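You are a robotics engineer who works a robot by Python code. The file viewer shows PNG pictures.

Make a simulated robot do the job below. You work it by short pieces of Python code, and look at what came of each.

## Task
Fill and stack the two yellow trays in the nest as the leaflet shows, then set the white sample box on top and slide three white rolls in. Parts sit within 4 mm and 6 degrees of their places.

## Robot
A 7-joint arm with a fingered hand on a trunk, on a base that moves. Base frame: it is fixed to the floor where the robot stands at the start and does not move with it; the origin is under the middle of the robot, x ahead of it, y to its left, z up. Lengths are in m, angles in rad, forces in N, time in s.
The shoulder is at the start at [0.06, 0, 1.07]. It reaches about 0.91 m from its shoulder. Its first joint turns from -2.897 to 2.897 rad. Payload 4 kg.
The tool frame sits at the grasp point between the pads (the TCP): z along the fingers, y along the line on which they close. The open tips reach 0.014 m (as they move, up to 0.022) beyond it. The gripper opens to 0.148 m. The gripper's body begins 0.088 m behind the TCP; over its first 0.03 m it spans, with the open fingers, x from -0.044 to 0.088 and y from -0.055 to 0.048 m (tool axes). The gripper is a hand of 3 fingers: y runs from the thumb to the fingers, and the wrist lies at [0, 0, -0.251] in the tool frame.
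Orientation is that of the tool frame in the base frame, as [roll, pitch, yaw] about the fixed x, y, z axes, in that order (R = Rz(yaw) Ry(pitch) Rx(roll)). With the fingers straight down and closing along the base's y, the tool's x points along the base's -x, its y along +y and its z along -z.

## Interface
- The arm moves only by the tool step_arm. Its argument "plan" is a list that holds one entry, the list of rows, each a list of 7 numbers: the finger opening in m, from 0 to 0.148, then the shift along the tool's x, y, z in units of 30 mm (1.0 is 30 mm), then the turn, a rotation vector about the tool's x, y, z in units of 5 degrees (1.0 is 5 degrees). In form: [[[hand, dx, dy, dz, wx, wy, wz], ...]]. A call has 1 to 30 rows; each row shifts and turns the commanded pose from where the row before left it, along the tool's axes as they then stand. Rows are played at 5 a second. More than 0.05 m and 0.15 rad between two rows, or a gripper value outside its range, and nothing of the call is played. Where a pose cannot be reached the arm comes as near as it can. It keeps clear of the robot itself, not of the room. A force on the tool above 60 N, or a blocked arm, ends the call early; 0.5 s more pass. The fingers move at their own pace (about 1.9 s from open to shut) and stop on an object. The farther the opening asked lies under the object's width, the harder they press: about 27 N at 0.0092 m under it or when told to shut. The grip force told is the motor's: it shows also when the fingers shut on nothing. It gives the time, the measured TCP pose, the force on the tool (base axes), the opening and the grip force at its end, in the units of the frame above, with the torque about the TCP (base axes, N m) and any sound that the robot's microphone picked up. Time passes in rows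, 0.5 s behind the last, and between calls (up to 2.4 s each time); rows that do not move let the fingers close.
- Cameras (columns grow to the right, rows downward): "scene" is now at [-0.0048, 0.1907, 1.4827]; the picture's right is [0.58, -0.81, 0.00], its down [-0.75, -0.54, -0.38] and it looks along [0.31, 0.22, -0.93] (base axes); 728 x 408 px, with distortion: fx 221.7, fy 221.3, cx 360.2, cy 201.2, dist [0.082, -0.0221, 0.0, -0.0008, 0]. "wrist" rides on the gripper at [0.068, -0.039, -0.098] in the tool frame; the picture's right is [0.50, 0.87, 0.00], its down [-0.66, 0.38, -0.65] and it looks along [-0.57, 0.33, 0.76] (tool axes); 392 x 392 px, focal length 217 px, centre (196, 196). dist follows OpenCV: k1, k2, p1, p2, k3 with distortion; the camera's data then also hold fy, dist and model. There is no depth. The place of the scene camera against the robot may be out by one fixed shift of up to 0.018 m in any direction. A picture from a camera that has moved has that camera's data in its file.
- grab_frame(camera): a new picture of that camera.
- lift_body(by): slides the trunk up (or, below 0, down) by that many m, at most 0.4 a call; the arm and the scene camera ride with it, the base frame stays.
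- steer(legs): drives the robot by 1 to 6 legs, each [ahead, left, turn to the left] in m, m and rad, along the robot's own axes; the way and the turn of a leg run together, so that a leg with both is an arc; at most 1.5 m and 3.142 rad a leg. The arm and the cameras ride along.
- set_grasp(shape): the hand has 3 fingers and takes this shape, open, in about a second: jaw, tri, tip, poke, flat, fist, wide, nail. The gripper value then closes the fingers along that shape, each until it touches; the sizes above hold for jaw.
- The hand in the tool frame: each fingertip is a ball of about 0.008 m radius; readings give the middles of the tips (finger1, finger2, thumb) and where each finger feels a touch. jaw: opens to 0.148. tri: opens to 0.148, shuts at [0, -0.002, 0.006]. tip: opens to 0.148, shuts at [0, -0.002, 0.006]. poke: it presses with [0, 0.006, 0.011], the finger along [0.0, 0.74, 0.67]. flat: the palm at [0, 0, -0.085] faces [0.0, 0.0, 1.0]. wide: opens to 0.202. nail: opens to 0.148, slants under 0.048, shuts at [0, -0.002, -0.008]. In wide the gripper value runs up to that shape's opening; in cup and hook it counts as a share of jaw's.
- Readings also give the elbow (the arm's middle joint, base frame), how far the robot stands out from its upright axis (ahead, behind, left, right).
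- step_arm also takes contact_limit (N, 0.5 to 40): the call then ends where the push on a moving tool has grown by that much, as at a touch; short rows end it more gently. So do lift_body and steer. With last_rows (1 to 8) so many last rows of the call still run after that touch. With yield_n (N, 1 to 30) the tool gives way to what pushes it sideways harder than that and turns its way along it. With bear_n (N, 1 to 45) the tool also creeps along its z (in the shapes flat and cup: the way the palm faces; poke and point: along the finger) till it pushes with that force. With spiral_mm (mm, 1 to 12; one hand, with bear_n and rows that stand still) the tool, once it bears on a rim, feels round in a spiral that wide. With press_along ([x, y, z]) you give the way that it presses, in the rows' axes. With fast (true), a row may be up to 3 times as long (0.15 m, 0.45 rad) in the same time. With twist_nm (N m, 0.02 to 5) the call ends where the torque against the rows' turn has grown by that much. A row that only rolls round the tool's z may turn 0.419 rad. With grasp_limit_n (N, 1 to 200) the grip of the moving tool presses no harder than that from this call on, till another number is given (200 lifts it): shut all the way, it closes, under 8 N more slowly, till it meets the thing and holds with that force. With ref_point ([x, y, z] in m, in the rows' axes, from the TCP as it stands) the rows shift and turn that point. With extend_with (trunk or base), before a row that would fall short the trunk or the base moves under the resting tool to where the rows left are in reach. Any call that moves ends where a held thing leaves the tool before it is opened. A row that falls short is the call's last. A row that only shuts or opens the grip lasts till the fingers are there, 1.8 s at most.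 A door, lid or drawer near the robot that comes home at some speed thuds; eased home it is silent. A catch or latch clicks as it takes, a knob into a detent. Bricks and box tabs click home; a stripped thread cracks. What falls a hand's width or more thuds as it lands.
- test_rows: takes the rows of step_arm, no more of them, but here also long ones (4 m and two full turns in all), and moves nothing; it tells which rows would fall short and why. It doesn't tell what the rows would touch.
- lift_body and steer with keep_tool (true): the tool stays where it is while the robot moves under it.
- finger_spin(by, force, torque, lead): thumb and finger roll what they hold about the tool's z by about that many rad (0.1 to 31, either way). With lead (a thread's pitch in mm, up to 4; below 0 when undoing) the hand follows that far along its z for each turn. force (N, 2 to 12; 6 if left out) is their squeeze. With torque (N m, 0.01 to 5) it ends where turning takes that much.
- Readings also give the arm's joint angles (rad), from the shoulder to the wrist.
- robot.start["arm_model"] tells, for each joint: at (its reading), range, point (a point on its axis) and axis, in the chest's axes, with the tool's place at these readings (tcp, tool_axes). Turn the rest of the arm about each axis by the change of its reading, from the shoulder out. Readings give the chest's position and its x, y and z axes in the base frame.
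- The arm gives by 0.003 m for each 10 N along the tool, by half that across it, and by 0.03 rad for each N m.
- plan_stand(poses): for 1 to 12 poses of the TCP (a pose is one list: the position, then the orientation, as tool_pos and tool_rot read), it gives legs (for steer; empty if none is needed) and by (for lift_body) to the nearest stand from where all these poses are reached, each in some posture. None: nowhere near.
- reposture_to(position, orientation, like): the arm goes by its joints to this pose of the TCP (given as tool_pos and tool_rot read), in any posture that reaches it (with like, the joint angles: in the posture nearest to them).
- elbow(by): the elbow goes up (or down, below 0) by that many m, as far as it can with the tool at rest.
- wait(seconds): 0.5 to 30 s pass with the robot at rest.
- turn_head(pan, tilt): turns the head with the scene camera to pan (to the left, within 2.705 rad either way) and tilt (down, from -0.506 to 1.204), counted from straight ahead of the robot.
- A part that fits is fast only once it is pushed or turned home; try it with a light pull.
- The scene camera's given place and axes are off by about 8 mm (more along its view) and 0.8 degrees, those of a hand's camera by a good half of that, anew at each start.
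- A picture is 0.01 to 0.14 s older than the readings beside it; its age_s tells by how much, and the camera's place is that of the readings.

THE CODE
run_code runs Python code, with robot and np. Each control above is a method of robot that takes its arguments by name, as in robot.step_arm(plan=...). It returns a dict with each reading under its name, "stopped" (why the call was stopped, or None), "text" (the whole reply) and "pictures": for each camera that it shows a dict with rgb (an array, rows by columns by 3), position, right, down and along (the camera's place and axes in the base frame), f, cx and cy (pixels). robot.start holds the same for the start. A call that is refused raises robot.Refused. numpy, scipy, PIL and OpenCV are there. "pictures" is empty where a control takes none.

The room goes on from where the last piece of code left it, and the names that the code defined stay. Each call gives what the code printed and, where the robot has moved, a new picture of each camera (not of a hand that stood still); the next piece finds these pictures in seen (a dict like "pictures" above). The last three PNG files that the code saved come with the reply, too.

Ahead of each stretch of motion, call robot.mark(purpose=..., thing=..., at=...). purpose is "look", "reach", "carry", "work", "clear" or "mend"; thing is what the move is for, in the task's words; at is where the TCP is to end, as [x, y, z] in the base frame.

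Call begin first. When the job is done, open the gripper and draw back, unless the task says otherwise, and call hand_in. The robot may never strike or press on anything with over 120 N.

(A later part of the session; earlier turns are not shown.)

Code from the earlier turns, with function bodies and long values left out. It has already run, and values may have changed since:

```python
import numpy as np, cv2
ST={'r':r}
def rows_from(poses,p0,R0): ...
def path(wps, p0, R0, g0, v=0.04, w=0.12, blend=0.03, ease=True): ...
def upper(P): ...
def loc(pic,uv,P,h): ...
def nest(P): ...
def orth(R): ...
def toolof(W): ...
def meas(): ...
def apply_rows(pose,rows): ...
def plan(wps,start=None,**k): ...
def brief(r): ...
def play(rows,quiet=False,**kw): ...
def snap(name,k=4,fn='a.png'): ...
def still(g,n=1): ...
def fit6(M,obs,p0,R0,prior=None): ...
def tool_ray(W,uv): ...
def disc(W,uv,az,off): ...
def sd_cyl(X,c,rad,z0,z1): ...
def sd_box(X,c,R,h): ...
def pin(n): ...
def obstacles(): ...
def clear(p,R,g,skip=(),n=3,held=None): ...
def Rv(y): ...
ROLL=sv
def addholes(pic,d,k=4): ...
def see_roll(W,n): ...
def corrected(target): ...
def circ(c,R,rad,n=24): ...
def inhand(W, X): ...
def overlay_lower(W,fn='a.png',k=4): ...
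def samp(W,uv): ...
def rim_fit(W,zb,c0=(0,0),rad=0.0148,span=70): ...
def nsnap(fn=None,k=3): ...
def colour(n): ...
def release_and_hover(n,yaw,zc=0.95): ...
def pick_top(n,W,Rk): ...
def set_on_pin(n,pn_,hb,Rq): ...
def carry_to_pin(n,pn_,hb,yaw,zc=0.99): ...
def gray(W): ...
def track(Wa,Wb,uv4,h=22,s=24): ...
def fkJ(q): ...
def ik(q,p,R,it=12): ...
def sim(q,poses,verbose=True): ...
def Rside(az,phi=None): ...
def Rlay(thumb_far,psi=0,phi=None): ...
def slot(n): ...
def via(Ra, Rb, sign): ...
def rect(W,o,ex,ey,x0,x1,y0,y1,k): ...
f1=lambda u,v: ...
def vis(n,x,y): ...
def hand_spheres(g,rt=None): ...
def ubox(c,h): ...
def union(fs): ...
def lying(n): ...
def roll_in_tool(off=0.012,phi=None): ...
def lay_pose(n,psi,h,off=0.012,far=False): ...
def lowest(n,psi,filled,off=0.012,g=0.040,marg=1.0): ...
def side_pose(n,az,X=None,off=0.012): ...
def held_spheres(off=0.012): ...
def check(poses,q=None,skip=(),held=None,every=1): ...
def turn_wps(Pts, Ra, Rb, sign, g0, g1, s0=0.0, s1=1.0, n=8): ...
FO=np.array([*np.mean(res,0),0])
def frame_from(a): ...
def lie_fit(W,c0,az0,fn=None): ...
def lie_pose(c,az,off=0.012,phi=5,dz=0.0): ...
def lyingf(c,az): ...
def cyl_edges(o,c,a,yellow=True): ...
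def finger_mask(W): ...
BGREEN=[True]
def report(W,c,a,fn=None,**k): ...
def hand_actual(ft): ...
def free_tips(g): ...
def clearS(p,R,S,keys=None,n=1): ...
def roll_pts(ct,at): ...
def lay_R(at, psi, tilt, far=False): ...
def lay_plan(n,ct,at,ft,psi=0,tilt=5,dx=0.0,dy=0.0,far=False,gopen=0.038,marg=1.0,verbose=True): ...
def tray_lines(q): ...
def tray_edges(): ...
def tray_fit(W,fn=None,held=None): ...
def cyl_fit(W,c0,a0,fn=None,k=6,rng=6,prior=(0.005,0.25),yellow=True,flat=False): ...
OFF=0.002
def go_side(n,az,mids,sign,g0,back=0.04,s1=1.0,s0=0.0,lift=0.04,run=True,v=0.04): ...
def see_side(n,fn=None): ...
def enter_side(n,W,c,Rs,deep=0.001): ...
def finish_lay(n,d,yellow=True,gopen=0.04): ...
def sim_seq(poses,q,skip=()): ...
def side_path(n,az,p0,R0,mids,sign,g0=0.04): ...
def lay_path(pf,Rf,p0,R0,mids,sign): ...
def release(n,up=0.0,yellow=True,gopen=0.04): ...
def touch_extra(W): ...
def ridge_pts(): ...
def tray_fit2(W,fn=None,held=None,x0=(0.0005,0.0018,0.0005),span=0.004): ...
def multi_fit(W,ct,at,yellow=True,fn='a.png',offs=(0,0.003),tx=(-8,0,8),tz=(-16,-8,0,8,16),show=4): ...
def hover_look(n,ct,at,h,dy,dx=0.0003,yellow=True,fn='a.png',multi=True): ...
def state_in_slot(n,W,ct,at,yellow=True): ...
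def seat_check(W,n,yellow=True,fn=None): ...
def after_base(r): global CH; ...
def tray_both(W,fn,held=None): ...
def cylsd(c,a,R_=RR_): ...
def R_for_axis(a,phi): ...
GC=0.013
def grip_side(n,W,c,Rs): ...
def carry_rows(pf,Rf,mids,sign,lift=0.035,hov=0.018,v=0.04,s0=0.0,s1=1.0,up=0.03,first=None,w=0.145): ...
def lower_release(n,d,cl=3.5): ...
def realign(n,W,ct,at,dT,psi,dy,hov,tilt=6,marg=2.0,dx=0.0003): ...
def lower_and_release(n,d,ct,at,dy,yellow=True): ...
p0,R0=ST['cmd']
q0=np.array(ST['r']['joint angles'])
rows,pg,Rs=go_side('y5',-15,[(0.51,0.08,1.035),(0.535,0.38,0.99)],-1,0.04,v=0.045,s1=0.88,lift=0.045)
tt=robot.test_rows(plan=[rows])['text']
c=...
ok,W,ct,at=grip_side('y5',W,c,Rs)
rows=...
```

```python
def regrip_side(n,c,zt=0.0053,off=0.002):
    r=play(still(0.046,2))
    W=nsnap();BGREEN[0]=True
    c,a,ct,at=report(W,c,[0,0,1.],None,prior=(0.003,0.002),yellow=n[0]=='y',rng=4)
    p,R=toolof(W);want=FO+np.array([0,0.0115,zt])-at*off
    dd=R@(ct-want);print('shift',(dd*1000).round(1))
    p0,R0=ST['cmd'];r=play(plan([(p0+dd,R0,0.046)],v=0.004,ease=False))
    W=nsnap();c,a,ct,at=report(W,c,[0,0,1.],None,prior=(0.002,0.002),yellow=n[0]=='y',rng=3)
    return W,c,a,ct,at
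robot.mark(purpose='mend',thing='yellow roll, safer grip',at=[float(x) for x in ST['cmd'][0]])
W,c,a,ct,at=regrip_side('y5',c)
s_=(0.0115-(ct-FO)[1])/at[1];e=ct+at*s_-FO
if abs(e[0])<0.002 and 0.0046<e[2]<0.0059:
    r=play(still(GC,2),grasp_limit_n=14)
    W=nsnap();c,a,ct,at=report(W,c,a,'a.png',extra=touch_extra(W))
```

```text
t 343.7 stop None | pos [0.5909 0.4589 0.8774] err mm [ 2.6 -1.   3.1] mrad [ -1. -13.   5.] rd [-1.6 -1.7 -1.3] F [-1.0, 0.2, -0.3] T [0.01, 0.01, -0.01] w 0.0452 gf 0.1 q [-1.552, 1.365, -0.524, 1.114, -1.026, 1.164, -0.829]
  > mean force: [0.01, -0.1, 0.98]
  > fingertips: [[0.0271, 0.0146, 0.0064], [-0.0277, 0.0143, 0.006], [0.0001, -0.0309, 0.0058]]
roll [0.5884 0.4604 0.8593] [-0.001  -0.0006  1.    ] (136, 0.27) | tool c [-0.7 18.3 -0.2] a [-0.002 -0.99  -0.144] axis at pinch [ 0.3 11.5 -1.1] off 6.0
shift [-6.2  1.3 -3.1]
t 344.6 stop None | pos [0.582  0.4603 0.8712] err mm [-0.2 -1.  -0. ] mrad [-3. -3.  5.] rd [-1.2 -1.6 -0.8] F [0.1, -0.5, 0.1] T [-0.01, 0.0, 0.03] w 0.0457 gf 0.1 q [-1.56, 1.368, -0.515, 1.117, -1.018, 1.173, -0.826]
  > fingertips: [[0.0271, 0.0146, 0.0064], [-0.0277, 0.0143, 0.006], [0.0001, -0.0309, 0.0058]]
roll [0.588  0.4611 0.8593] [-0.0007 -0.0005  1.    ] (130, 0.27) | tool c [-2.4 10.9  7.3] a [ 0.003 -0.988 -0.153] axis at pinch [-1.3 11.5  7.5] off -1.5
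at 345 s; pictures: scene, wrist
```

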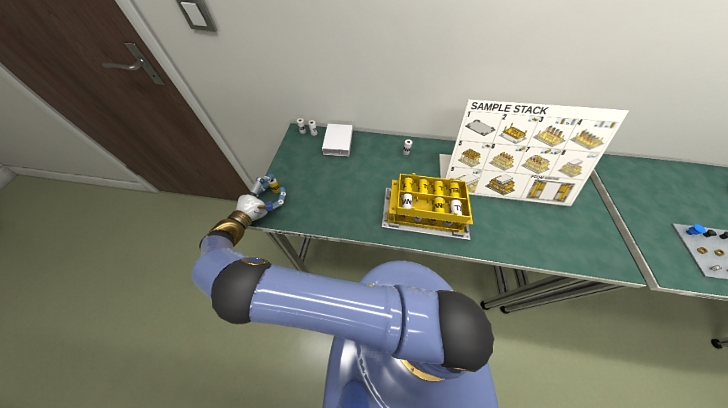

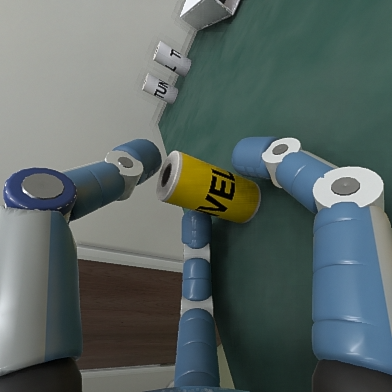

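```python
def nudge(n,W,c,ct,at,zt=0.0053,off=0.002):
    p,R=toolof(W);want=FO+np.array([0,0.0115,zt])-at*off
    dd=R@(ct-want);print('shift',(dd*1000).round(1))
    p0,R0=ST['cmd'];r=play(plan([(p0+dd,R0,ST['g'])],v=0.004,ease=False))
    W=nsnap();c,a,ct,at=report(W,c,[0,0,1.],None,prior=(0.002,0.002),yellow=n[0]=='y',rng=3)
    s_=(0.0115-(ct-FO)[1])/at[1];e=ct+at*s_-FO
    return W,c,a,ct,at,e
W,c,a,ct,at,e=nudge('y5',W,c,ct,at)
if abs(e[0])<0.002 and 0.0046<e[2]<0.0060:
    r=play(still(GC,2),grasp_limit_n=14)
    W=nsnap();c,a,ct,at=report(W,c,a,'a.png',extra=touch_extra(W))
```

```text
shift [2.4 0.7 3.2]
t 345.2 stop None | pos [0.5853 0.4616 0.8749] err mm [ 0.7 -0.4  0.5] mrad [-4. -3.  5.] rd [-1.8 -3.4 -1.5] F [0.4, -0.7, 0.0] T [0.01, 0.0, -0.01] w 0.0457 gf 0.1 q [-1.557, 1.367, -0.515, 1.108, -1.018, 1.173, -0.834]
  > fingertips: [[0.0271, 0.0146, 0.0064], [-0.0277, 0.0143, 0.006], [0.0001, -0.0309, 0.0058]]
roll [0.5895 0.4605 0.8597] [-0.0009 -0.0004  1.    ] (133, 0.25) | tool c [-0.  14.4  6.6] a [ 0.003 -0.988 -0.153] axis at pinch [ 1.  11.5  6.3] off 2.0
at 345 s; pictures: scene, wrist
```

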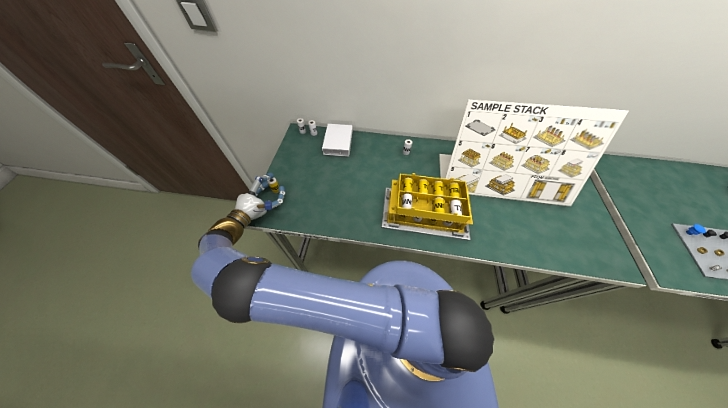

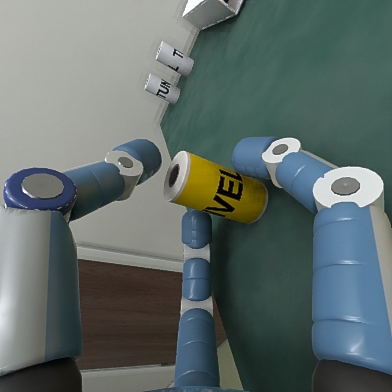

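```python
r=play([[0.046,0.0007/0.03,0,0.0011/0.03,0,0,0]]+still(GC,2),grasp_limit_n=14)
W=nsnap();c,a,ct,at=report(W,c,a,'a.png',extra=touch_extra(W))
```

```text
t 346.7 stop None | pos [0.5876 0.4603 0.8771] err mm [ 2.2 -0.7  2.9] mrad [ -4. -10.   3.] rd [-1.6 -2.5 -1.2] F [3.0, 0.0, 6.7] T [0.02, -0.09, 0.0] w 0.0287 gf 14.2 q [-1.553, 1.365, -0.52, 1.112, -1.023, 1.171, -0.833]
  > mean force: [2.55, -0.62, 5.61]
  > fingertips: [[0.0193, 0.0069, 0.0038], [-0.0188, 0.0081, 0.0051], [-0.0002, -0.0184, 0.0044]]
  > touch: [[0.0134, 0.0085, 0.0035], [-0.0143, 0.0087, 0.0042], [0.0001, -0.013, 0.0045]]
roll [0.5875 0.4618 0.8595] [-0.0187 -0.0157  0.9997] (86, 0.28) | tool c [-1.4 17.5  2. ] a [ 0.021 -0.987 -0.16 ] axis at pinch [-0.3 11.5  1.2] off 5.2
at 347 s; pictures: scene, wrist, a.png
```

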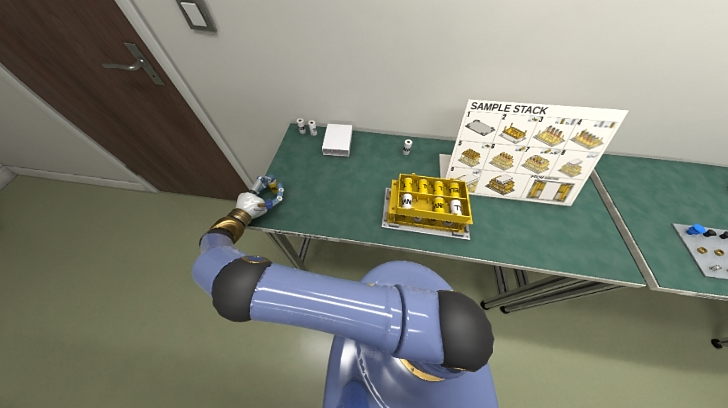

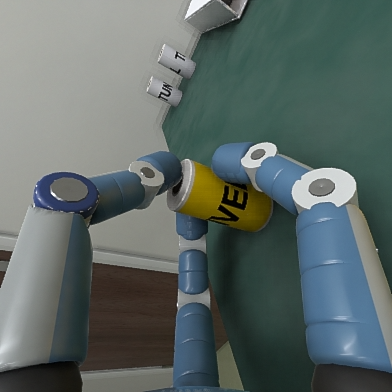

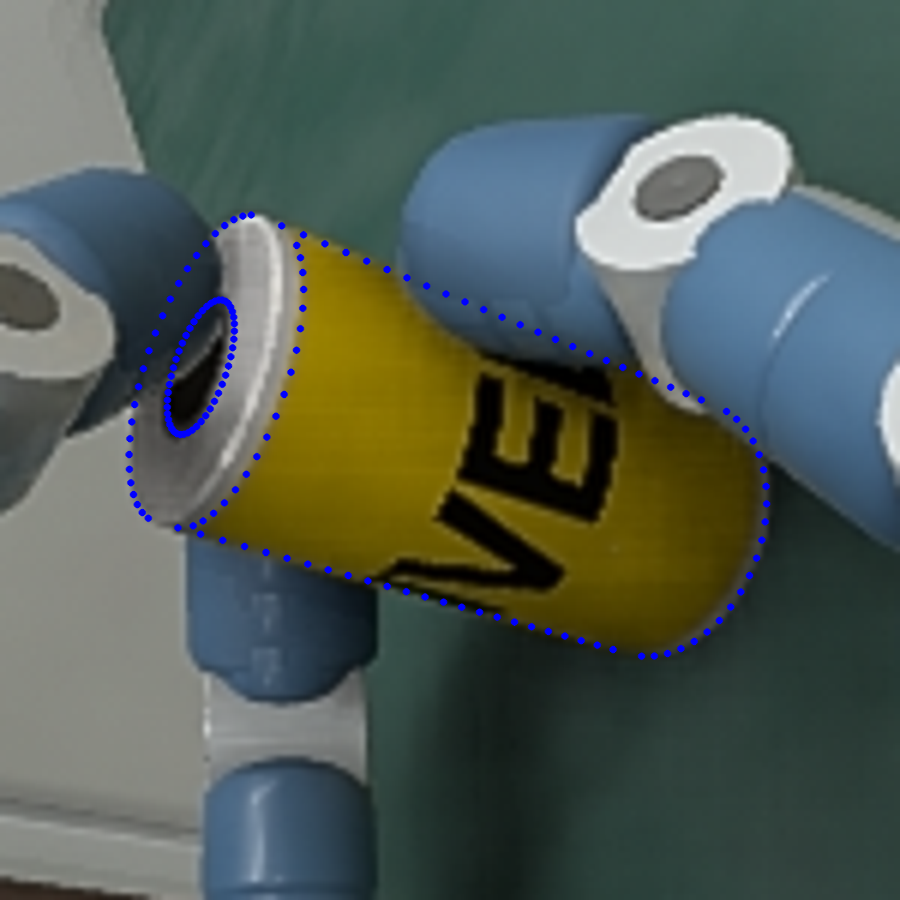

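```python
r=play(still(0.046,2))
W=nsnap();BGREEN[0]=True
c,a,ct,at=report(W,c,[0,0,1.],None,prior=(0.003,0.002),rng=4)
p0,R0=ST['cmd'];at0=R0.T@np.array([0,0,1.]);want=FO+np.array([0,0.0115,0.0048])-at0*0.002
t=c-R0@want-np.array([0.0003,-0.0006,0.0004]);print(((t-p0)*1000).round(1))
r=play(plan([(t,R0,0.046)],v=0.004,ease=False))
W=nsnap();c,a,ct,at=report(W,c,[0,0,1.],'a.png',prior=(0.002,0.002),rng=3)
s_=(0.0115-(ct-FO)[1])/at[1];e=ct+at*s_-FO
if abs(e[0])<0.002 and 0.0038<e[2]<0.0066:
    adj=np.clip(e[2]-0.0049,-0.002,0.002)
    r=play(([[0.046,0,0,adj/0.03,0,0,0]] if abs(adj)>0.0006 else [])+still(0.0,2),grasp_limit_n=14)
    W=nsnap();c,a,ct,at=report(W,c,a,'a.png',extra=touch_extra(W))
```

```text
t 348.5 stop None | pos [0.5874 0.4606 0.8768] err mm [ 2.  -0.4  2.6] mrad [ -4. -10.   3.] rd [-1.6 -2.5 -1.2] F [-0.3, 0.1, 0.2] T [0.0, 0.01, -0.01] w 0.047 gf 0.0 q [-1.555, 1.365, -0.52, 1.112, -1.023, 1.171, -0.833]
  > mean force: [0.77, -0.12, 1.78]
  > fingertips: [[0.0269, 0.0149, 0.0059], [-0.0278, 0.0155, 0.006], [0.0001, -0.031, 0.0041]]
roll [0.587  0.4614 0.8597] [-0.0009 -0.0005  1.    ] (131, 0.26) | tool c [-0.6 17.1  1.9] a [ 0.002 -0.989 -0.147] axis at pinch [ 0.4 11.5  1.2] off 4.7
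[-1.8  0.6  0. ]
t 349.0 stop None | pos [0.5839 0.462  0.8748] err mm [0.2 0.3 0.6] mrad [-3. -1.  5.] rd [-1.  -3.2 -1.9] F [0.0, -0.2, -0.3] T [0.02, -0.04, 0.0] w 0.047 gf 0.1 q [-1.557, 1.365, -0.513, 1.11, -1.018, 1.173, -0.836]
  > fingertips: [[0.0269, 0.0149, 0.0059], [-0.0278, 0.0155, 0.006], [0.0001, -0.031, 0.0041]]
roll [0.5865 0.4618 0.86  ] [-0.0009 -0.0005  1.    ] (136, 0.25) | tool c [-0.5 14.2  4.9] a [ 0.003 -0.988 -0.156] axis at pinch [ 0.5 11.5  4.6] off 1.9
t 350.5 stop None | pos [0.585  0.4608 0.8747] err mm [ 1.3 -0.9  0.5] mrad [-3. -1.  5.] rd [-1.5 -1.5 -0.8] F [-1.2, 0.5, 1.7] T [0.0, 0.06, -0.01] w 0.0298 gf 14.1 q [-1.557, 1.363, -0.513, 1.11, -1.018, 1.173, -0.838]
  > mean force: [-0.13, -0.06, 0.4]
  > fingertips: [[0.0186, 0.0053, 0.0038], [-0.0195, 0.0062, 0.0044], [0.0003, -0.0182, 0.0033]]
  > touch: [[0.014, 0.0066, 0.006], [-0.0149, 0.0066, 0.0049], [0.0017, -0.0137, 0.0031]]
roll [0.5908 0.4603 0.8597] [-0.0378 -0.0159  0.9992] (61, 0.12) | tool c [-1. 14.  8.] a [ 0.027 -0.982 -0.187] axis at pinch [ 0.1 11.5  7.7] off 1.6
at 351 s; pictures: scene, wrist, a.png
```

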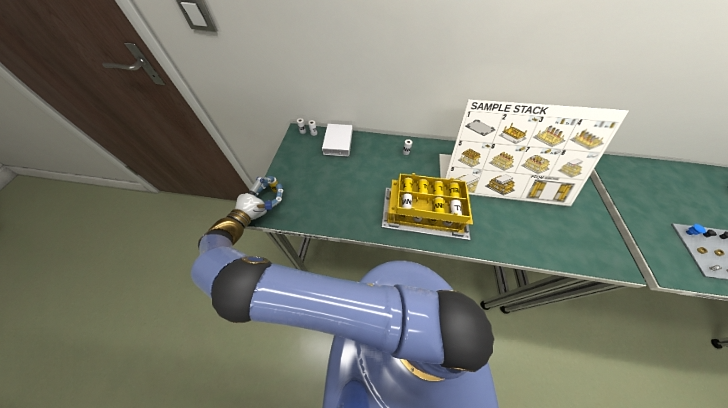

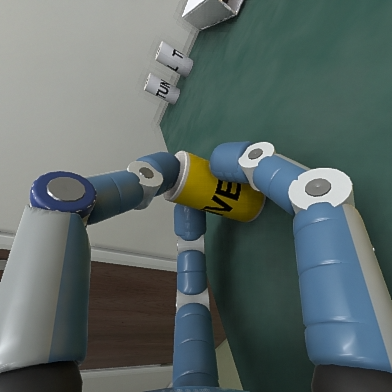

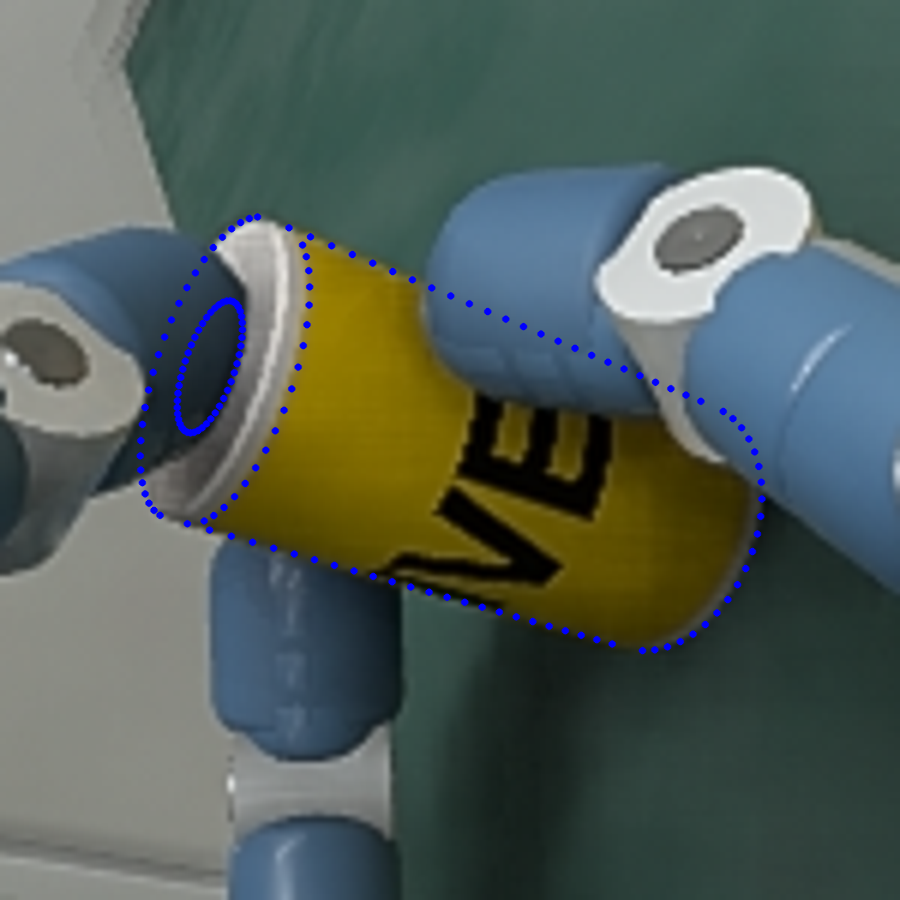

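```python
r=play(still(0.052,2))
W=nsnap();BGREEN[0]=True
c,a,ct,at=report(W,c,[0,0,1.],None,prior=(0.003,0.002),rng=4)
p0,R0=ST['cmd'];at0=R0.T@np.array([0,0,1.]);want=FO+np.array([0,0.0115,0.0039])-at0*0.0015
t=c-R0@want-np.array([0.0005,0.0,0.0005]);print(((t-p0)*1000).round(1))
r=play(plan([(t,R0,0.052)],v=0.004,ease=False))
W=nsnap();c,a,ct,at=report(W,c,[0,0,1.],'b.png',prior=(0.002,0.002),rng=3)
s_=(0.0115-(ct-FO)[1])/at[1];e=ct+at*s_-FO
if abs(e[0])<0.002 and 0.0028<e[2]<0.0056:
    adj=np.clip(e[2]-0.0040,-0.002,0.002)
    r=play(([[0.052,0,0,adj/0.03,0,0,0]] if abs(adj)>0.0006 else [])+still(0.0,2),grasp_limit_n=14)
    W=nsnap();c,a,ct,at=report(W,c,a,'a.png',extra=touch_extra(W))
```

```text
t 352.0 stop None | pos [0.5839 0.4612 0.8729] err mm [ 0.2 -0.5 -1.3] mrad [-5. -1.  2.] rd [-0.6 -1.4 -1.2] F [0.9, 0.4, -0.3] T [0.01, 0.0, 0.0] w 0.0516 gf 0.1 q [-1.557, 1.367, -0.513, 1.108, -1.018, 1.175, -0.838]
  > mean force: [-0.07, 0.19, 0.7]
  > fingertips: [[0.0303, 0.0159, 0.0051], [-0.0305, 0.0162, 0.0065], [0.0002, -0.0336, 0.0065]]
roll [0.5907 0.4604 0.8584] [-0.0008 -0.0003  1.    ] (138, 0.26) | tool c [-1.  13.3  9. ] a [ 0.005 -0.988 -0.155] axis at pinch [ 0.1 11.5  8.8] off 1.0
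[ 4.4 -1.8 -2. ]
t 353.0 stop None | pos [0.5879 0.4599 0.8732] err mm [-0.2  0.   1. ] mrad [-4. -0.  3.] rd [-2.  -2.5 -2.8] F [-0.3, 0.8, -0.5] T [0.02, 0.04, 0.04] w 0.0516 gf 0.0 q [-1.55, 1.368, -0.515, 1.112, -1.021, 1.166, -0.833]
  > fingertips: [[0.0303, 0.0159, 0.0051], [-0.0291, 0.0163, 0.0061], [0.0002, -0.0336, 0.0065]]
roll [0.5908 0.4611 0.8603] [-0.001  -0.0003  1.    ] (149, 0.25) | tool c [-1.9 12.3  4.4] a [ 0.005 -0.988 -0.156] axis at pinch [-0.9 11.5  4.4] off -0.1
t 354.5 stop None | pos [0.5881 0.4598 0.8733] err mm [ 0.  -0.   1.1] mrad [-4. -1.  2.] rd [-2.  -2.5 -2.7] F [0.6, -1.0, 2.2] T [-0.03, -0.01, 0.0] w 0.0307 gf 10.2 q [-1.55, 1.37, -0.515, 1.11, -1.021, 1.168, -0.834]
  > mean force: [0.05, 0.03, 0.17]
  > fingertips: [[0.0191, 0.009, 0.0065], [-0.0225, 0.0112, 0.006], [-0.0005, -0.0235, 0.0067]]
  > touch: [[0.0128, 0.0089, 0.0051], [-0.0161, 0.0117, 0.0049], [0.0004, -0.0166, 0.0058]]
roll [0.5909 0.4615 0.8607] [-0.0152 -0.0035  0.9999] (80, 0.13) | tool c [-2.4 12.1  4.1] a [ 0.011 -0.986 -0.168] axis at pinch [-1.3 11.5  4.2] off -0.3
at 355 s; pictures: scene, wrist, b.png, a.png
```

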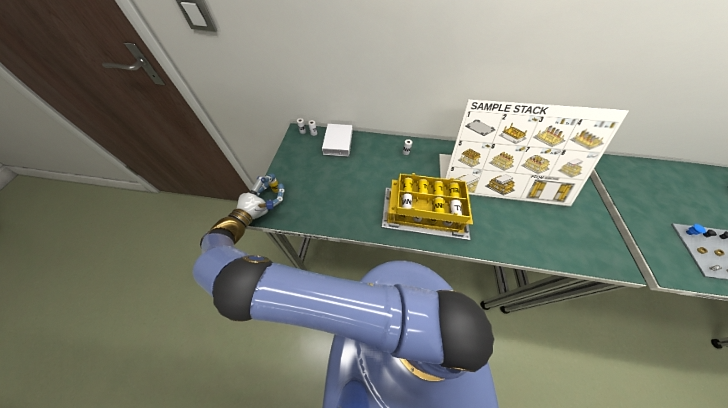

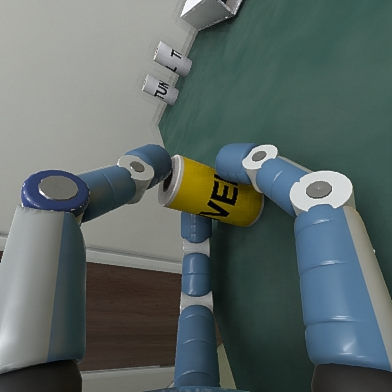

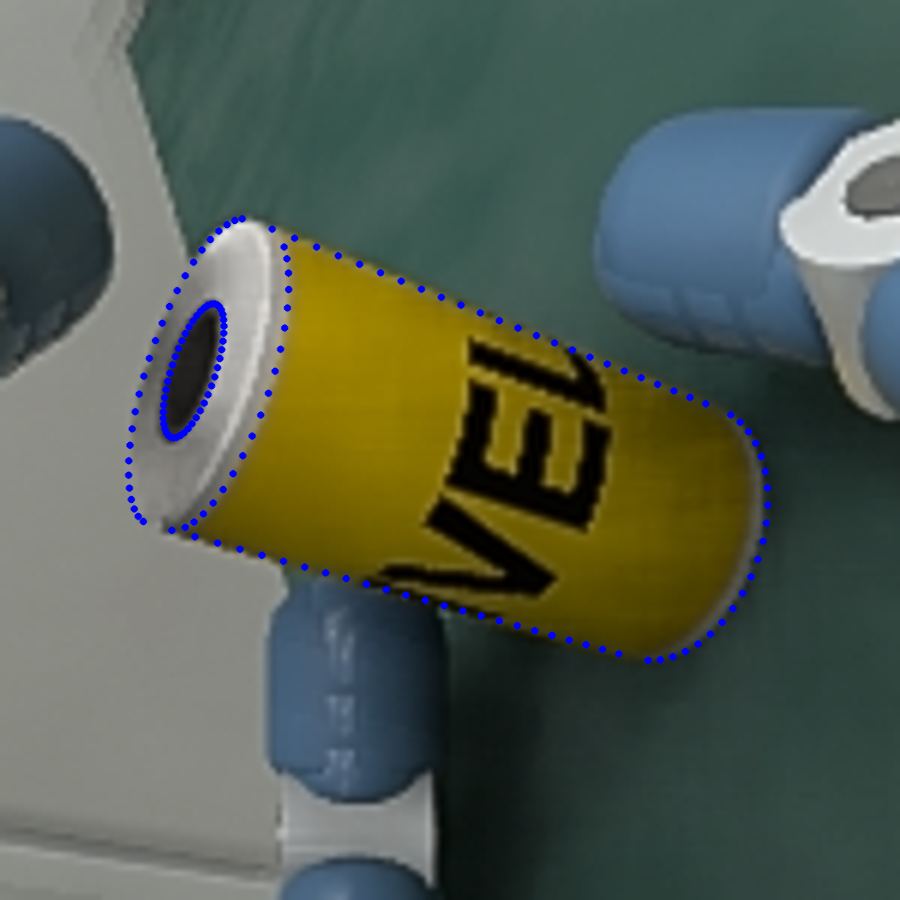

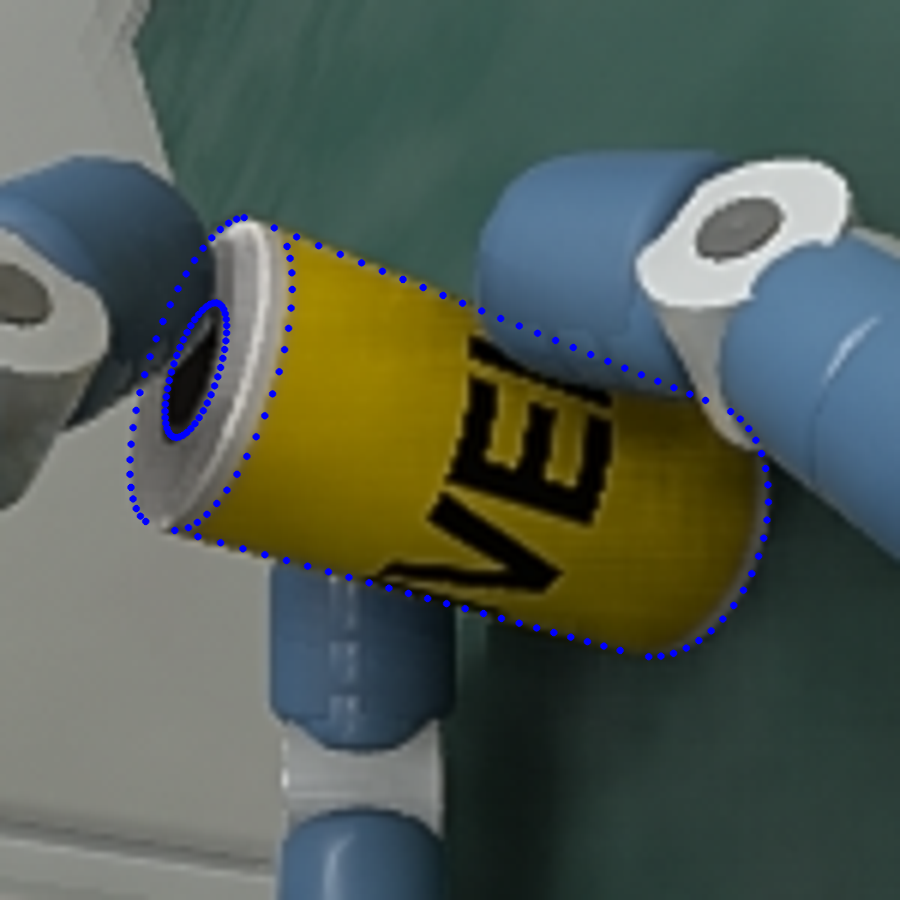

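```python
r=play(still(0.0,1))
W=nsnap();c,a,ct,at=report(W,c,a,'a.png',extra=touch_extra(W))
```

```text
t 355.0 stop None | pos [0.59   0.4574 0.8747] err mm [ 1.8 -2.4  2.5] mrad [-2. -5.  2.] rd [-3.3  0.8 -1.9] F [1.0, -0.3, 6.2] T [0.0, -0.12, -0.03] w 0.0306 gf 13.9 q [-1.55, 1.368, -0.518, 1.108, -1.023, 1.169, -0.833]
  > mean force: [1.26, -0.44, 5.65]
  > fingertips: [[0.0187, 0.0072, 0.0051], [-0.0195, 0.0082, 0.0051], [0.0002, -0.0203, 0.0033]]
  > touch: [[0.0129, 0.0072, 0.0033], [-0.0145, 0.0092, 0.0051], [-0.0001, -0.0151, 0.0045]]
roll [0.5897 0.46   0.8595] [-0.0168 -0.0168  0.9997] (79, 0.15) | tool c [-2.5 15.2  1.4] a [ 0.021 -0.986 -0.163] axis at pinch [-1.3 11.5  0.9] off 2.9
at 355 s; pictures: scene, wrist, a.png
```

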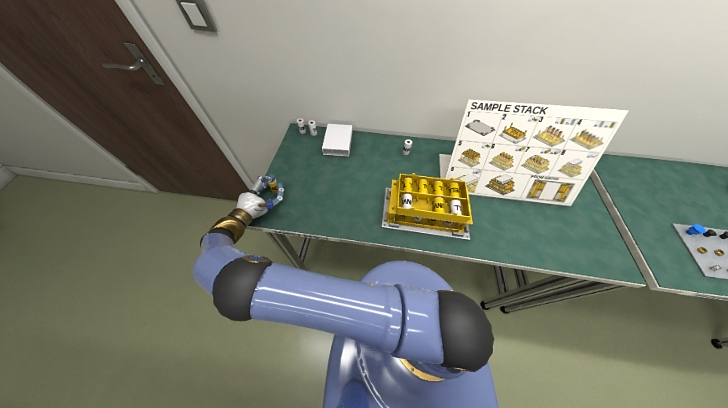

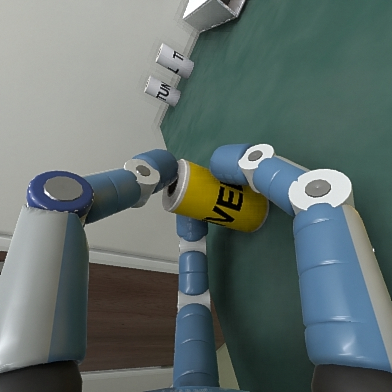

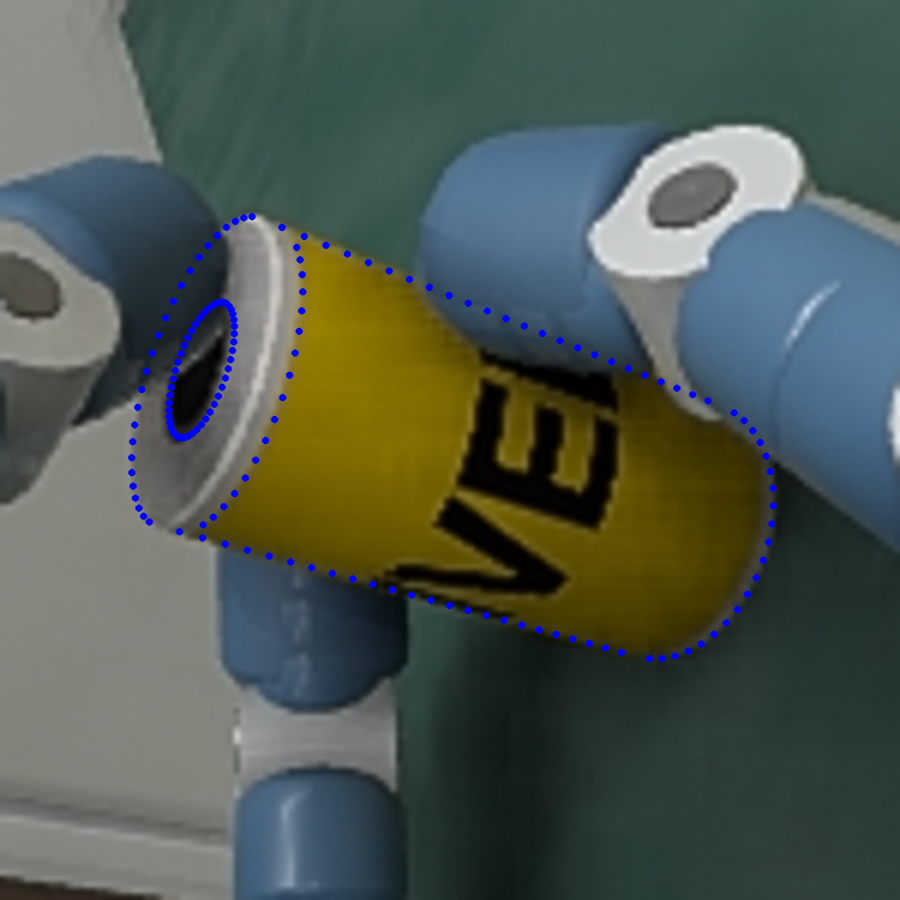

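```python
r=play(still(0.05,2))
W=nsnap();BGREEN[0]=True
c,a,ct,at=report(W,c,[0,0,1.],None,prior=(0.003,0.002),rng=4)
p0,R0=ST['cmd'];at0=R0.T@np.array([0,0,1.]);want=FO+np.array([0,0.0115,0.0075])+at0*0.0005
t=c-R0@want-np.array([0.0002,0.0,0.0008]);print(((t-p0)*1000).round(1))
r=play(plan([(t,R0,0.05)],v=0.004,ease=False))
W=nsnap();c,a,ct,at=report(W,c,[0,0,1.],'b.png',prior=(0.002,0.002),rng=3)
s_=(0.0115-(ct-FO)[1])/at[1];e=ct+at*s_-FO
if abs(e[0])<0.002 and 0.0058<e[2]<0.0092:
    adj=np.clip(e[2]-0.0075,-0.002,0.002);ady=np.clip(s_+0.0005,-0.002,0.002)
    r=play(([[0.05,0,ady/0.03,adj/0.03,0,0,0]] if max(abs(adj),abs(ady))>0.0007 else [])+still(0.0,3),grasp_limit_n=14)
    W=nsnap();c,a,ct,at=report(W,c,a,'a.png',extra=touch_extra(W))
```

```text
t 356.8 stop None | pos [0.5899 0.4577 0.8744] err mm [ 1.7 -2.1  2.2] mrad [-2. -5.  2.] rd [-3.3  0.8 -1.9] F [0.1, 0.1, 0.5] T [0.01, 0.0, -0.03] w 0.05 gf 0.0 q [-1.552, 1.368, -0.518, 1.11, -1.023, 1.169, -0.833]
  > mean force: [0.33, -0.11, 1.74]
  > fingertips: [[0.0291, 0.0154, 0.0062], [-0.0293, 0.0162, 0.0059], [0.0001, -0.0331, 0.0059]]
roll [0.5891 0.4596 0.8596] [-0.001  -0.0006  1.    ] (145, 0.25) | tool c [-1.7 14.8  1. ] a [ 0.002 -0.988 -0.151] axis at pinch [-0.6 11.5  0.7] off 2.5
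[-4.7  0.2 -0.5]
t 357.5 stop None | pos [0.5832 0.4601 0.8712] err mm [-0.1  0.1 -0.6] mrad [-3. -7.  3.] rd [-0.7 -2.3 -1. ] F [0.0, 0.3, -0.3] T [0.0, -0.03, 0.02] w 0.0498 gf 0.0 q [-1.56, 1.37, -0.515, 1.117, -1.021, 1.175, -0.826]
  > fingertips: [[0.0291, 0.0154, 0.0062], [-0.0293, 0.0162, 0.0059], [0.0001, -0.0331, 0.0059]]
roll [0.5875 0.4623 0.8585] [-0.001  -0.0003  1.    ] (148, 0.26) | tool c [-3.2 12.   5.4] a [ 0.002 -0.989 -0.15 ] axis at pinch [-2.2 11.5  5.5] off -0.4
at 358 s; pictures: scene, wrist, b.png
```

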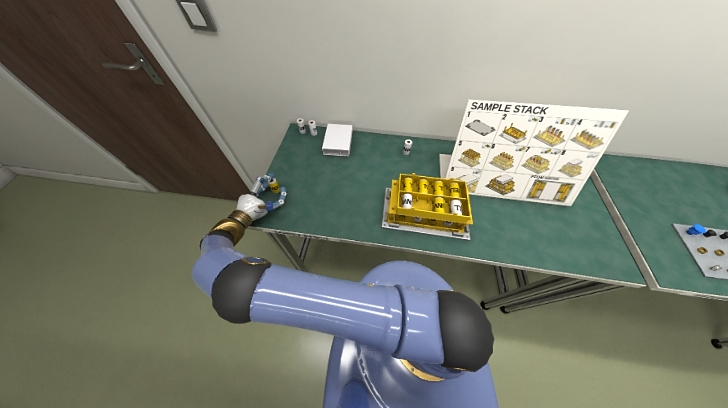

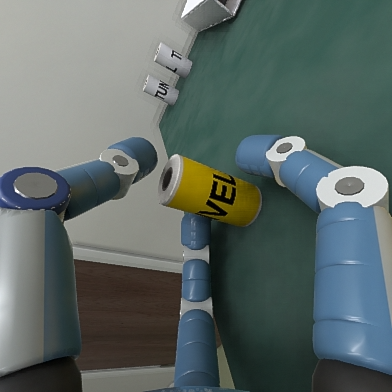

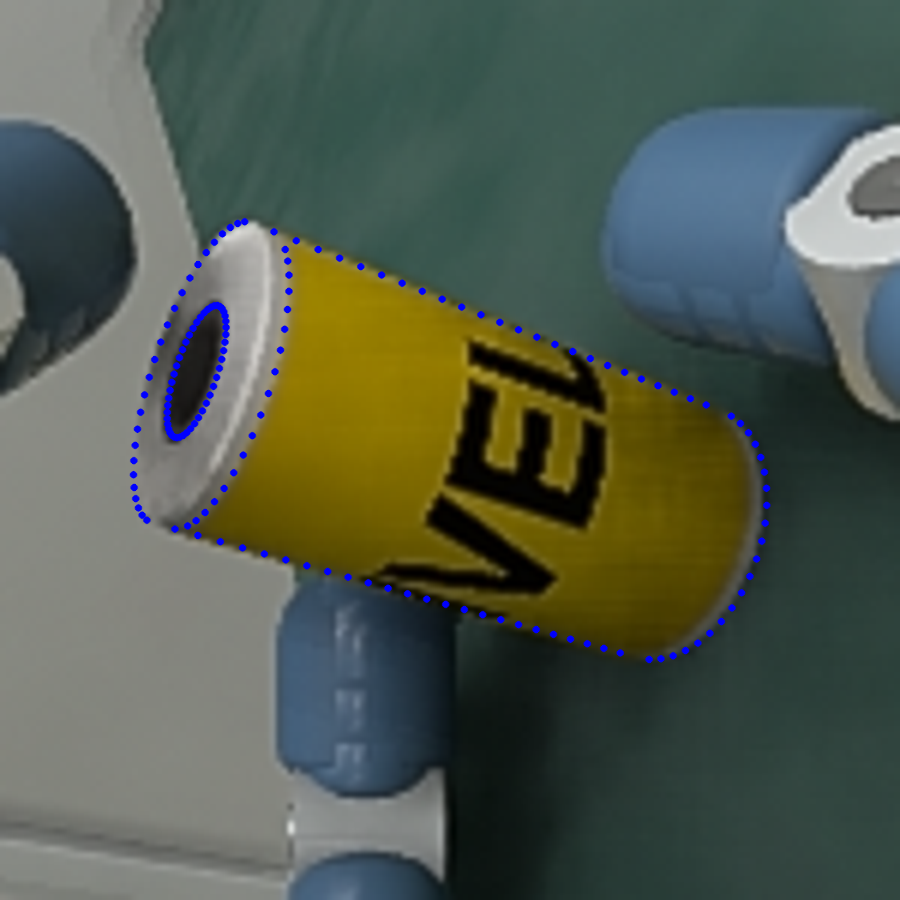

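```python
W,c,a,ct,at,e=nudge('y5',W,c,ct,at,zt=0.0075,off=-0.0005)
if abs(e[0])<0.0018 and 0.0065<e[2]<0.0088:
    r=play(still(0.0,3),grasp_limit_n=14)
    W=nsnap();c,a,ct,at=report(W,c,a,'a.png',extra=touch_extra(W))
```

```text
shift [-1.3  2.6  0.2]
t 358.0 stop None | pos [0.5816 0.4625 0.8706] err mm [-0.4 -0.2 -1.4] mrad [-3. -6.  3.] rd [-2.3 -0.9 -0.2] F [-0.5, -0.1, 0.6] T [0.01, 0.0, 0.02] w 0.0498 gf 0.1 q [-1.557, 1.377, -0.511, 1.096, -1.016, 1.183, -0.834]
  > fingertips: [[0.0291, 0.0154, 0.0062], [-0.0293, 0.0162, 0.0059], [0.0001, -0.0331, 0.0059]]
roll [0.5875 0.4613 0.8584] [-0.0009 -0.0005  1.    ] (141, 0.25) | tool c [-0.5 11.1  7.8] a [ 0.002 -0.989 -0.151] axis at pinch [ 0.6 11.5  8. ] off -1.3
t 359.9 stop None | pos [0.582  0.4633 0.8737] err mm [-0.   0.6  1.8] mrad [-2. -4.  2.] rd [-1.6 -2.4 -0.7] F [-0.1, 0.5, 6.3] T [-0.01, 0.01, 0.02] w 0.0293 gf 14.2 q [-1.557, 1.37, -0.511, 1.1, -1.016, 1.182, -0.838]
  > mean force: [-0.07, 0.09, 2.5]
  > fingertips: [[0.0187, 0.0057, 0.0037], [-0.0177, 0.006, 0.0039], [0.0, -0.0188, 0.0041]]
  > touch: [[0.0144, 0.0062, 0.0056], [-0.0132, 0.0059, 0.0043], [-0.0002, -0.0148, 0.0033]]
roll [0.5892 0.461  0.86  ] [-0.077   0.0153  0.9969] (62, 0.11) | tool c [ 0.3 12.4  9.6] a [ 0.006 -0.973 -0.229] axis at pinch [ 1.4 11.5  9.6] off 0.0
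at 360 s; pictures: scene, wrist, a.png
```

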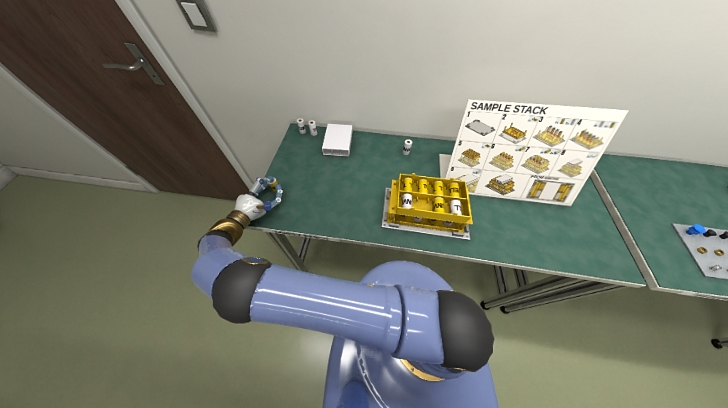

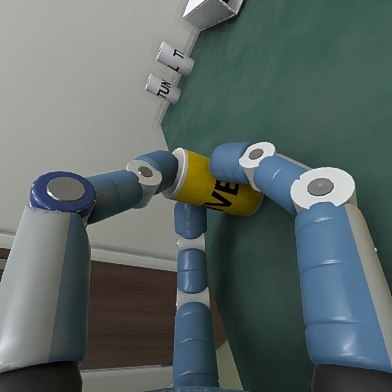

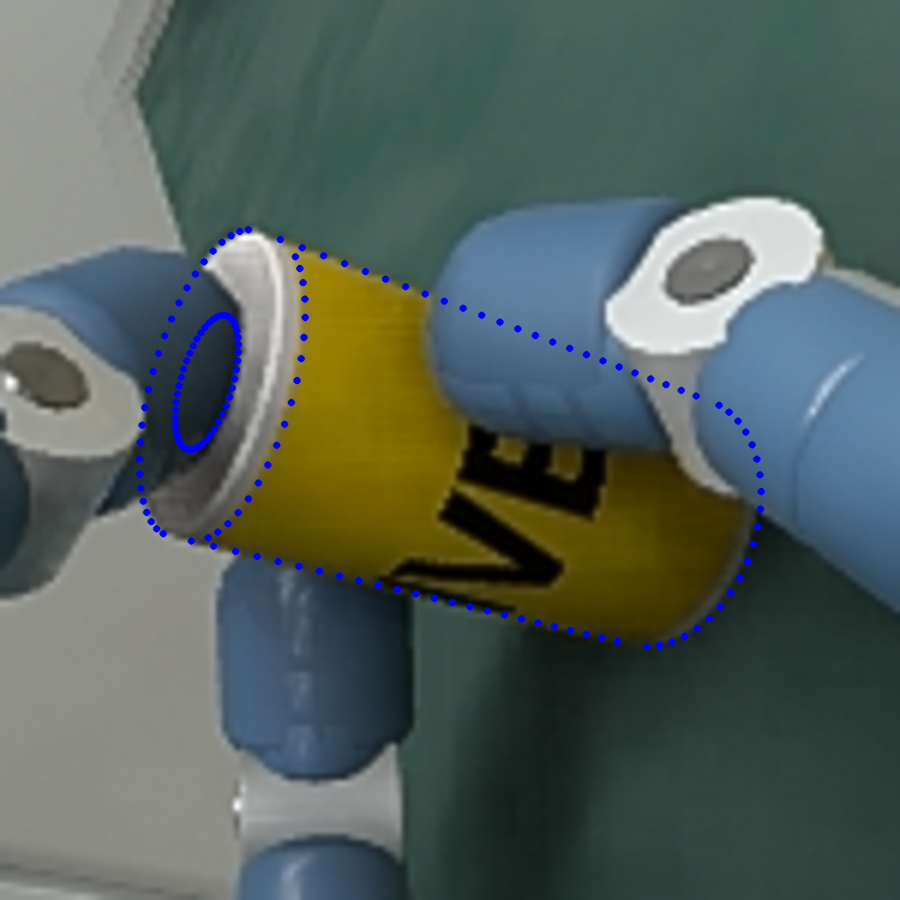

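```python
r=play(still(0.052,2))
W=nsnap();BGREEN[0]=True
c,a,ct,at=report(W,c,[0,0,1.],None,prior=(0.003,0.002),rng=4)
p0,R0=ST['cmd'];at0=R0.T@np.array([0,0,1.]);want=FO+np.array([0,0.0115,0.0048])-at0*0.0033
t=c-R0@want-np.array([0.0002,0.0,0.0005]);print(((t-p0)*1000).round(1))
r=play(plan([(t,R0,0.052)],v=0.004,ease=False))
W=nsnap();c,a,ct,at=report(W,c,[0,0,1.],'b.png',prior=(0.002,0.002),rng=3)
s_=(0.0115-(ct-FO)[1])/at[1];e=ct+at*s_-FO
if abs(e[0])<0.0015 and 0.004<e[2]<0.0056 and 0.0022<s_<0.0048:
    r=play(still(0.0,3),grasp_limit_n=14)
    W=nsnap();c,a,ct,at=report(W,c,a,'a.png',extra=touch_extra(W))
```

```text
t 362.4 stop None | pos [0.5821 0.4623 0.876 ] err mm [ 0.1 -0.3  4.1] mrad [-1. -4.  2.] rd [-2.3 -0.8 -2.5] F [0.2, 0.4, 0.4] T [-0.03, -0.02, 0.0] w 0.052 gf 0.1 q [-1.559, 1.365, -0.51, 1.103, -1.016, 1.182, -0.84]
  > mean force: [0.04, -0.08, 0.85]
  > fingertips: [[0.0293, 0.0173, 0.0054], [-0.0288, 0.0152, 0.006], [-0.0001, -0.0341, 0.0063]]
roll [0.5928 0.4587 0.8601] [-0.001  -0.0002  1.    ] (130, 0.25) | tool c [ 0.7 14.  13.5] a [-0.    -0.988 -0.153] axis at pinch [ 1.8 11.5 13.3] off 1.7
[ 7.6 -4.2  4. ]
t 363.3 stop None | pos [0.5897 0.4583 0.8761] err mm [ 0.1 -0.2  0.1] mrad [-2. -3.  4.] rd [-1.6 -2.8 -2.3] F [-0.2, 0.5, -0.3] T [0.0, 0.02, -0.02] w 0.052 gf 0.0 q [-1.55, 1.36, -0.518, 1.122, -1.025, 1.161, -0.831]
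  > fingertips: [[0.0293, 0.0173, 0.0054], [-0.0288, 0.0152, 0.006], [-0.0001, -0.0341, 0.0063]]
roll [0.5918 0.46   0.8596] [-0.0009 -0.0004  1.    ] (145, 0.17) | tool c [-2.2 16.   4. ] a [ 0.002 -0.988 -0.154] axis at pinch [-1.2 11.5  3.5] off 3.7
at 363 s; pictures: scene, wrist, b.png
```

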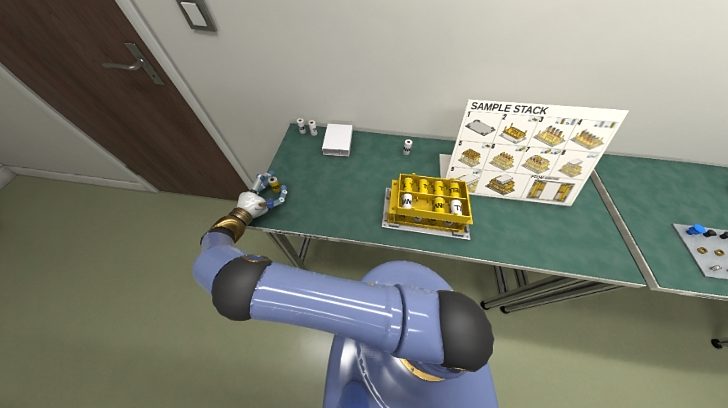

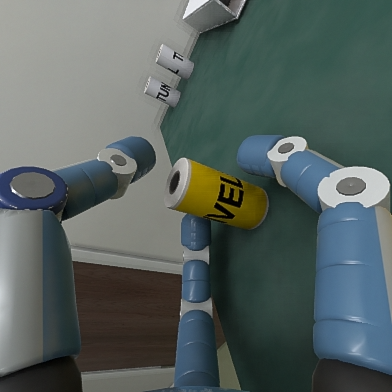

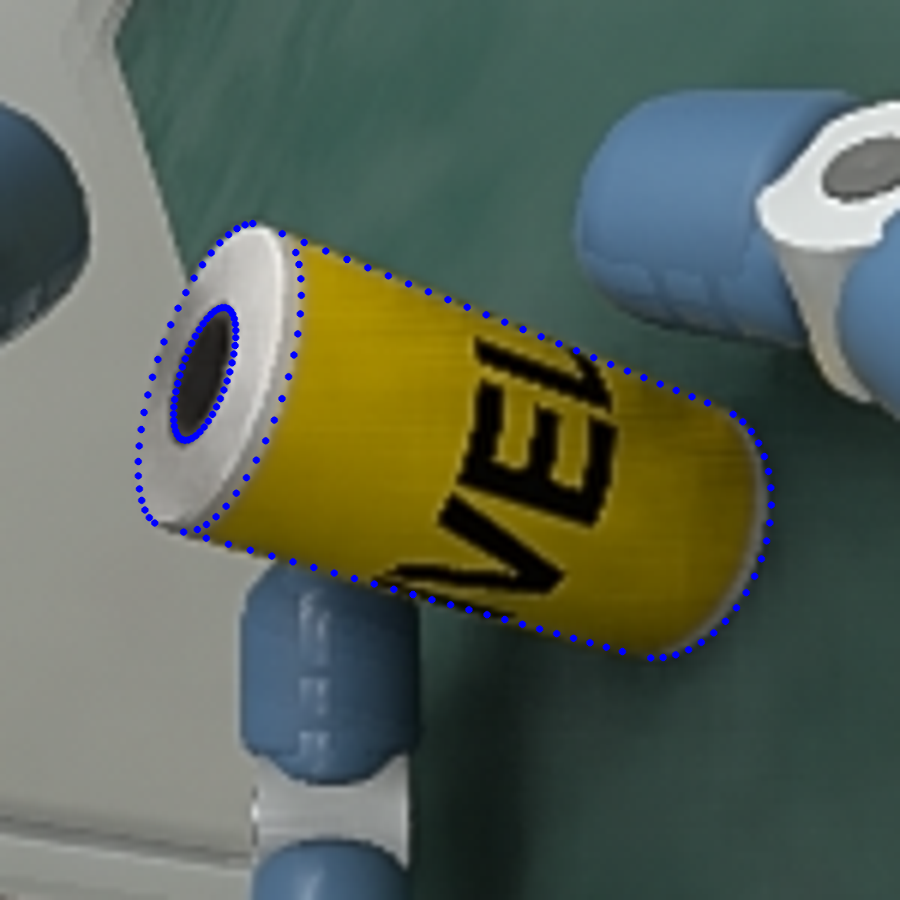

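```python
r=play([[0.052,-0.0009/0.03,0,-0.0013/0.03,0,0,0]]+still(0.0,3),grasp_limit_n=14)
W=nsnap();c,a,ct,at=report(W,c,a,'a.png',extra=touch_extra(W))
```

```text
t 365.5 stop None | pos [0.5882 0.4594 0.8773] err mm [-0.3 -0.2  1.2] mrad [-2. -3.  4.] rd [-1.3 -1.8 -1.3] F [-0.3, -0.8, 4.6] T [-0.02, 0.01, 0.01] w 0.0253 gf 13.9 q [-1.55, 1.36, -0.517, 1.117, -1.025, 1.166, -0.834]
  > mean force: [0.02, 0.05, 2.45]
  > fingertips: [[0.019, 0.0075, 0.0044], [-0.0177, 0.0075, 0.0042], [0.0001, -0.0152, 0.0043]]
  > touch: [[0.0131, 0.0066, 0.0053], [-0.0141, 0.0072, 0.0053], [0.0, -0.0123, 0.0034]]
roll [0.5937 0.4587 0.86  ] [-0.0266 -0.0156  0.9995] (61, 0.12) | tool c [-0.7 16.3  8.1] a [ 0.023 -0.984 -0.175] axis at pinch [ 0.4 11.5  7.4] off 4.0
at 366 s; pictures: scene, wrist, a.png
```

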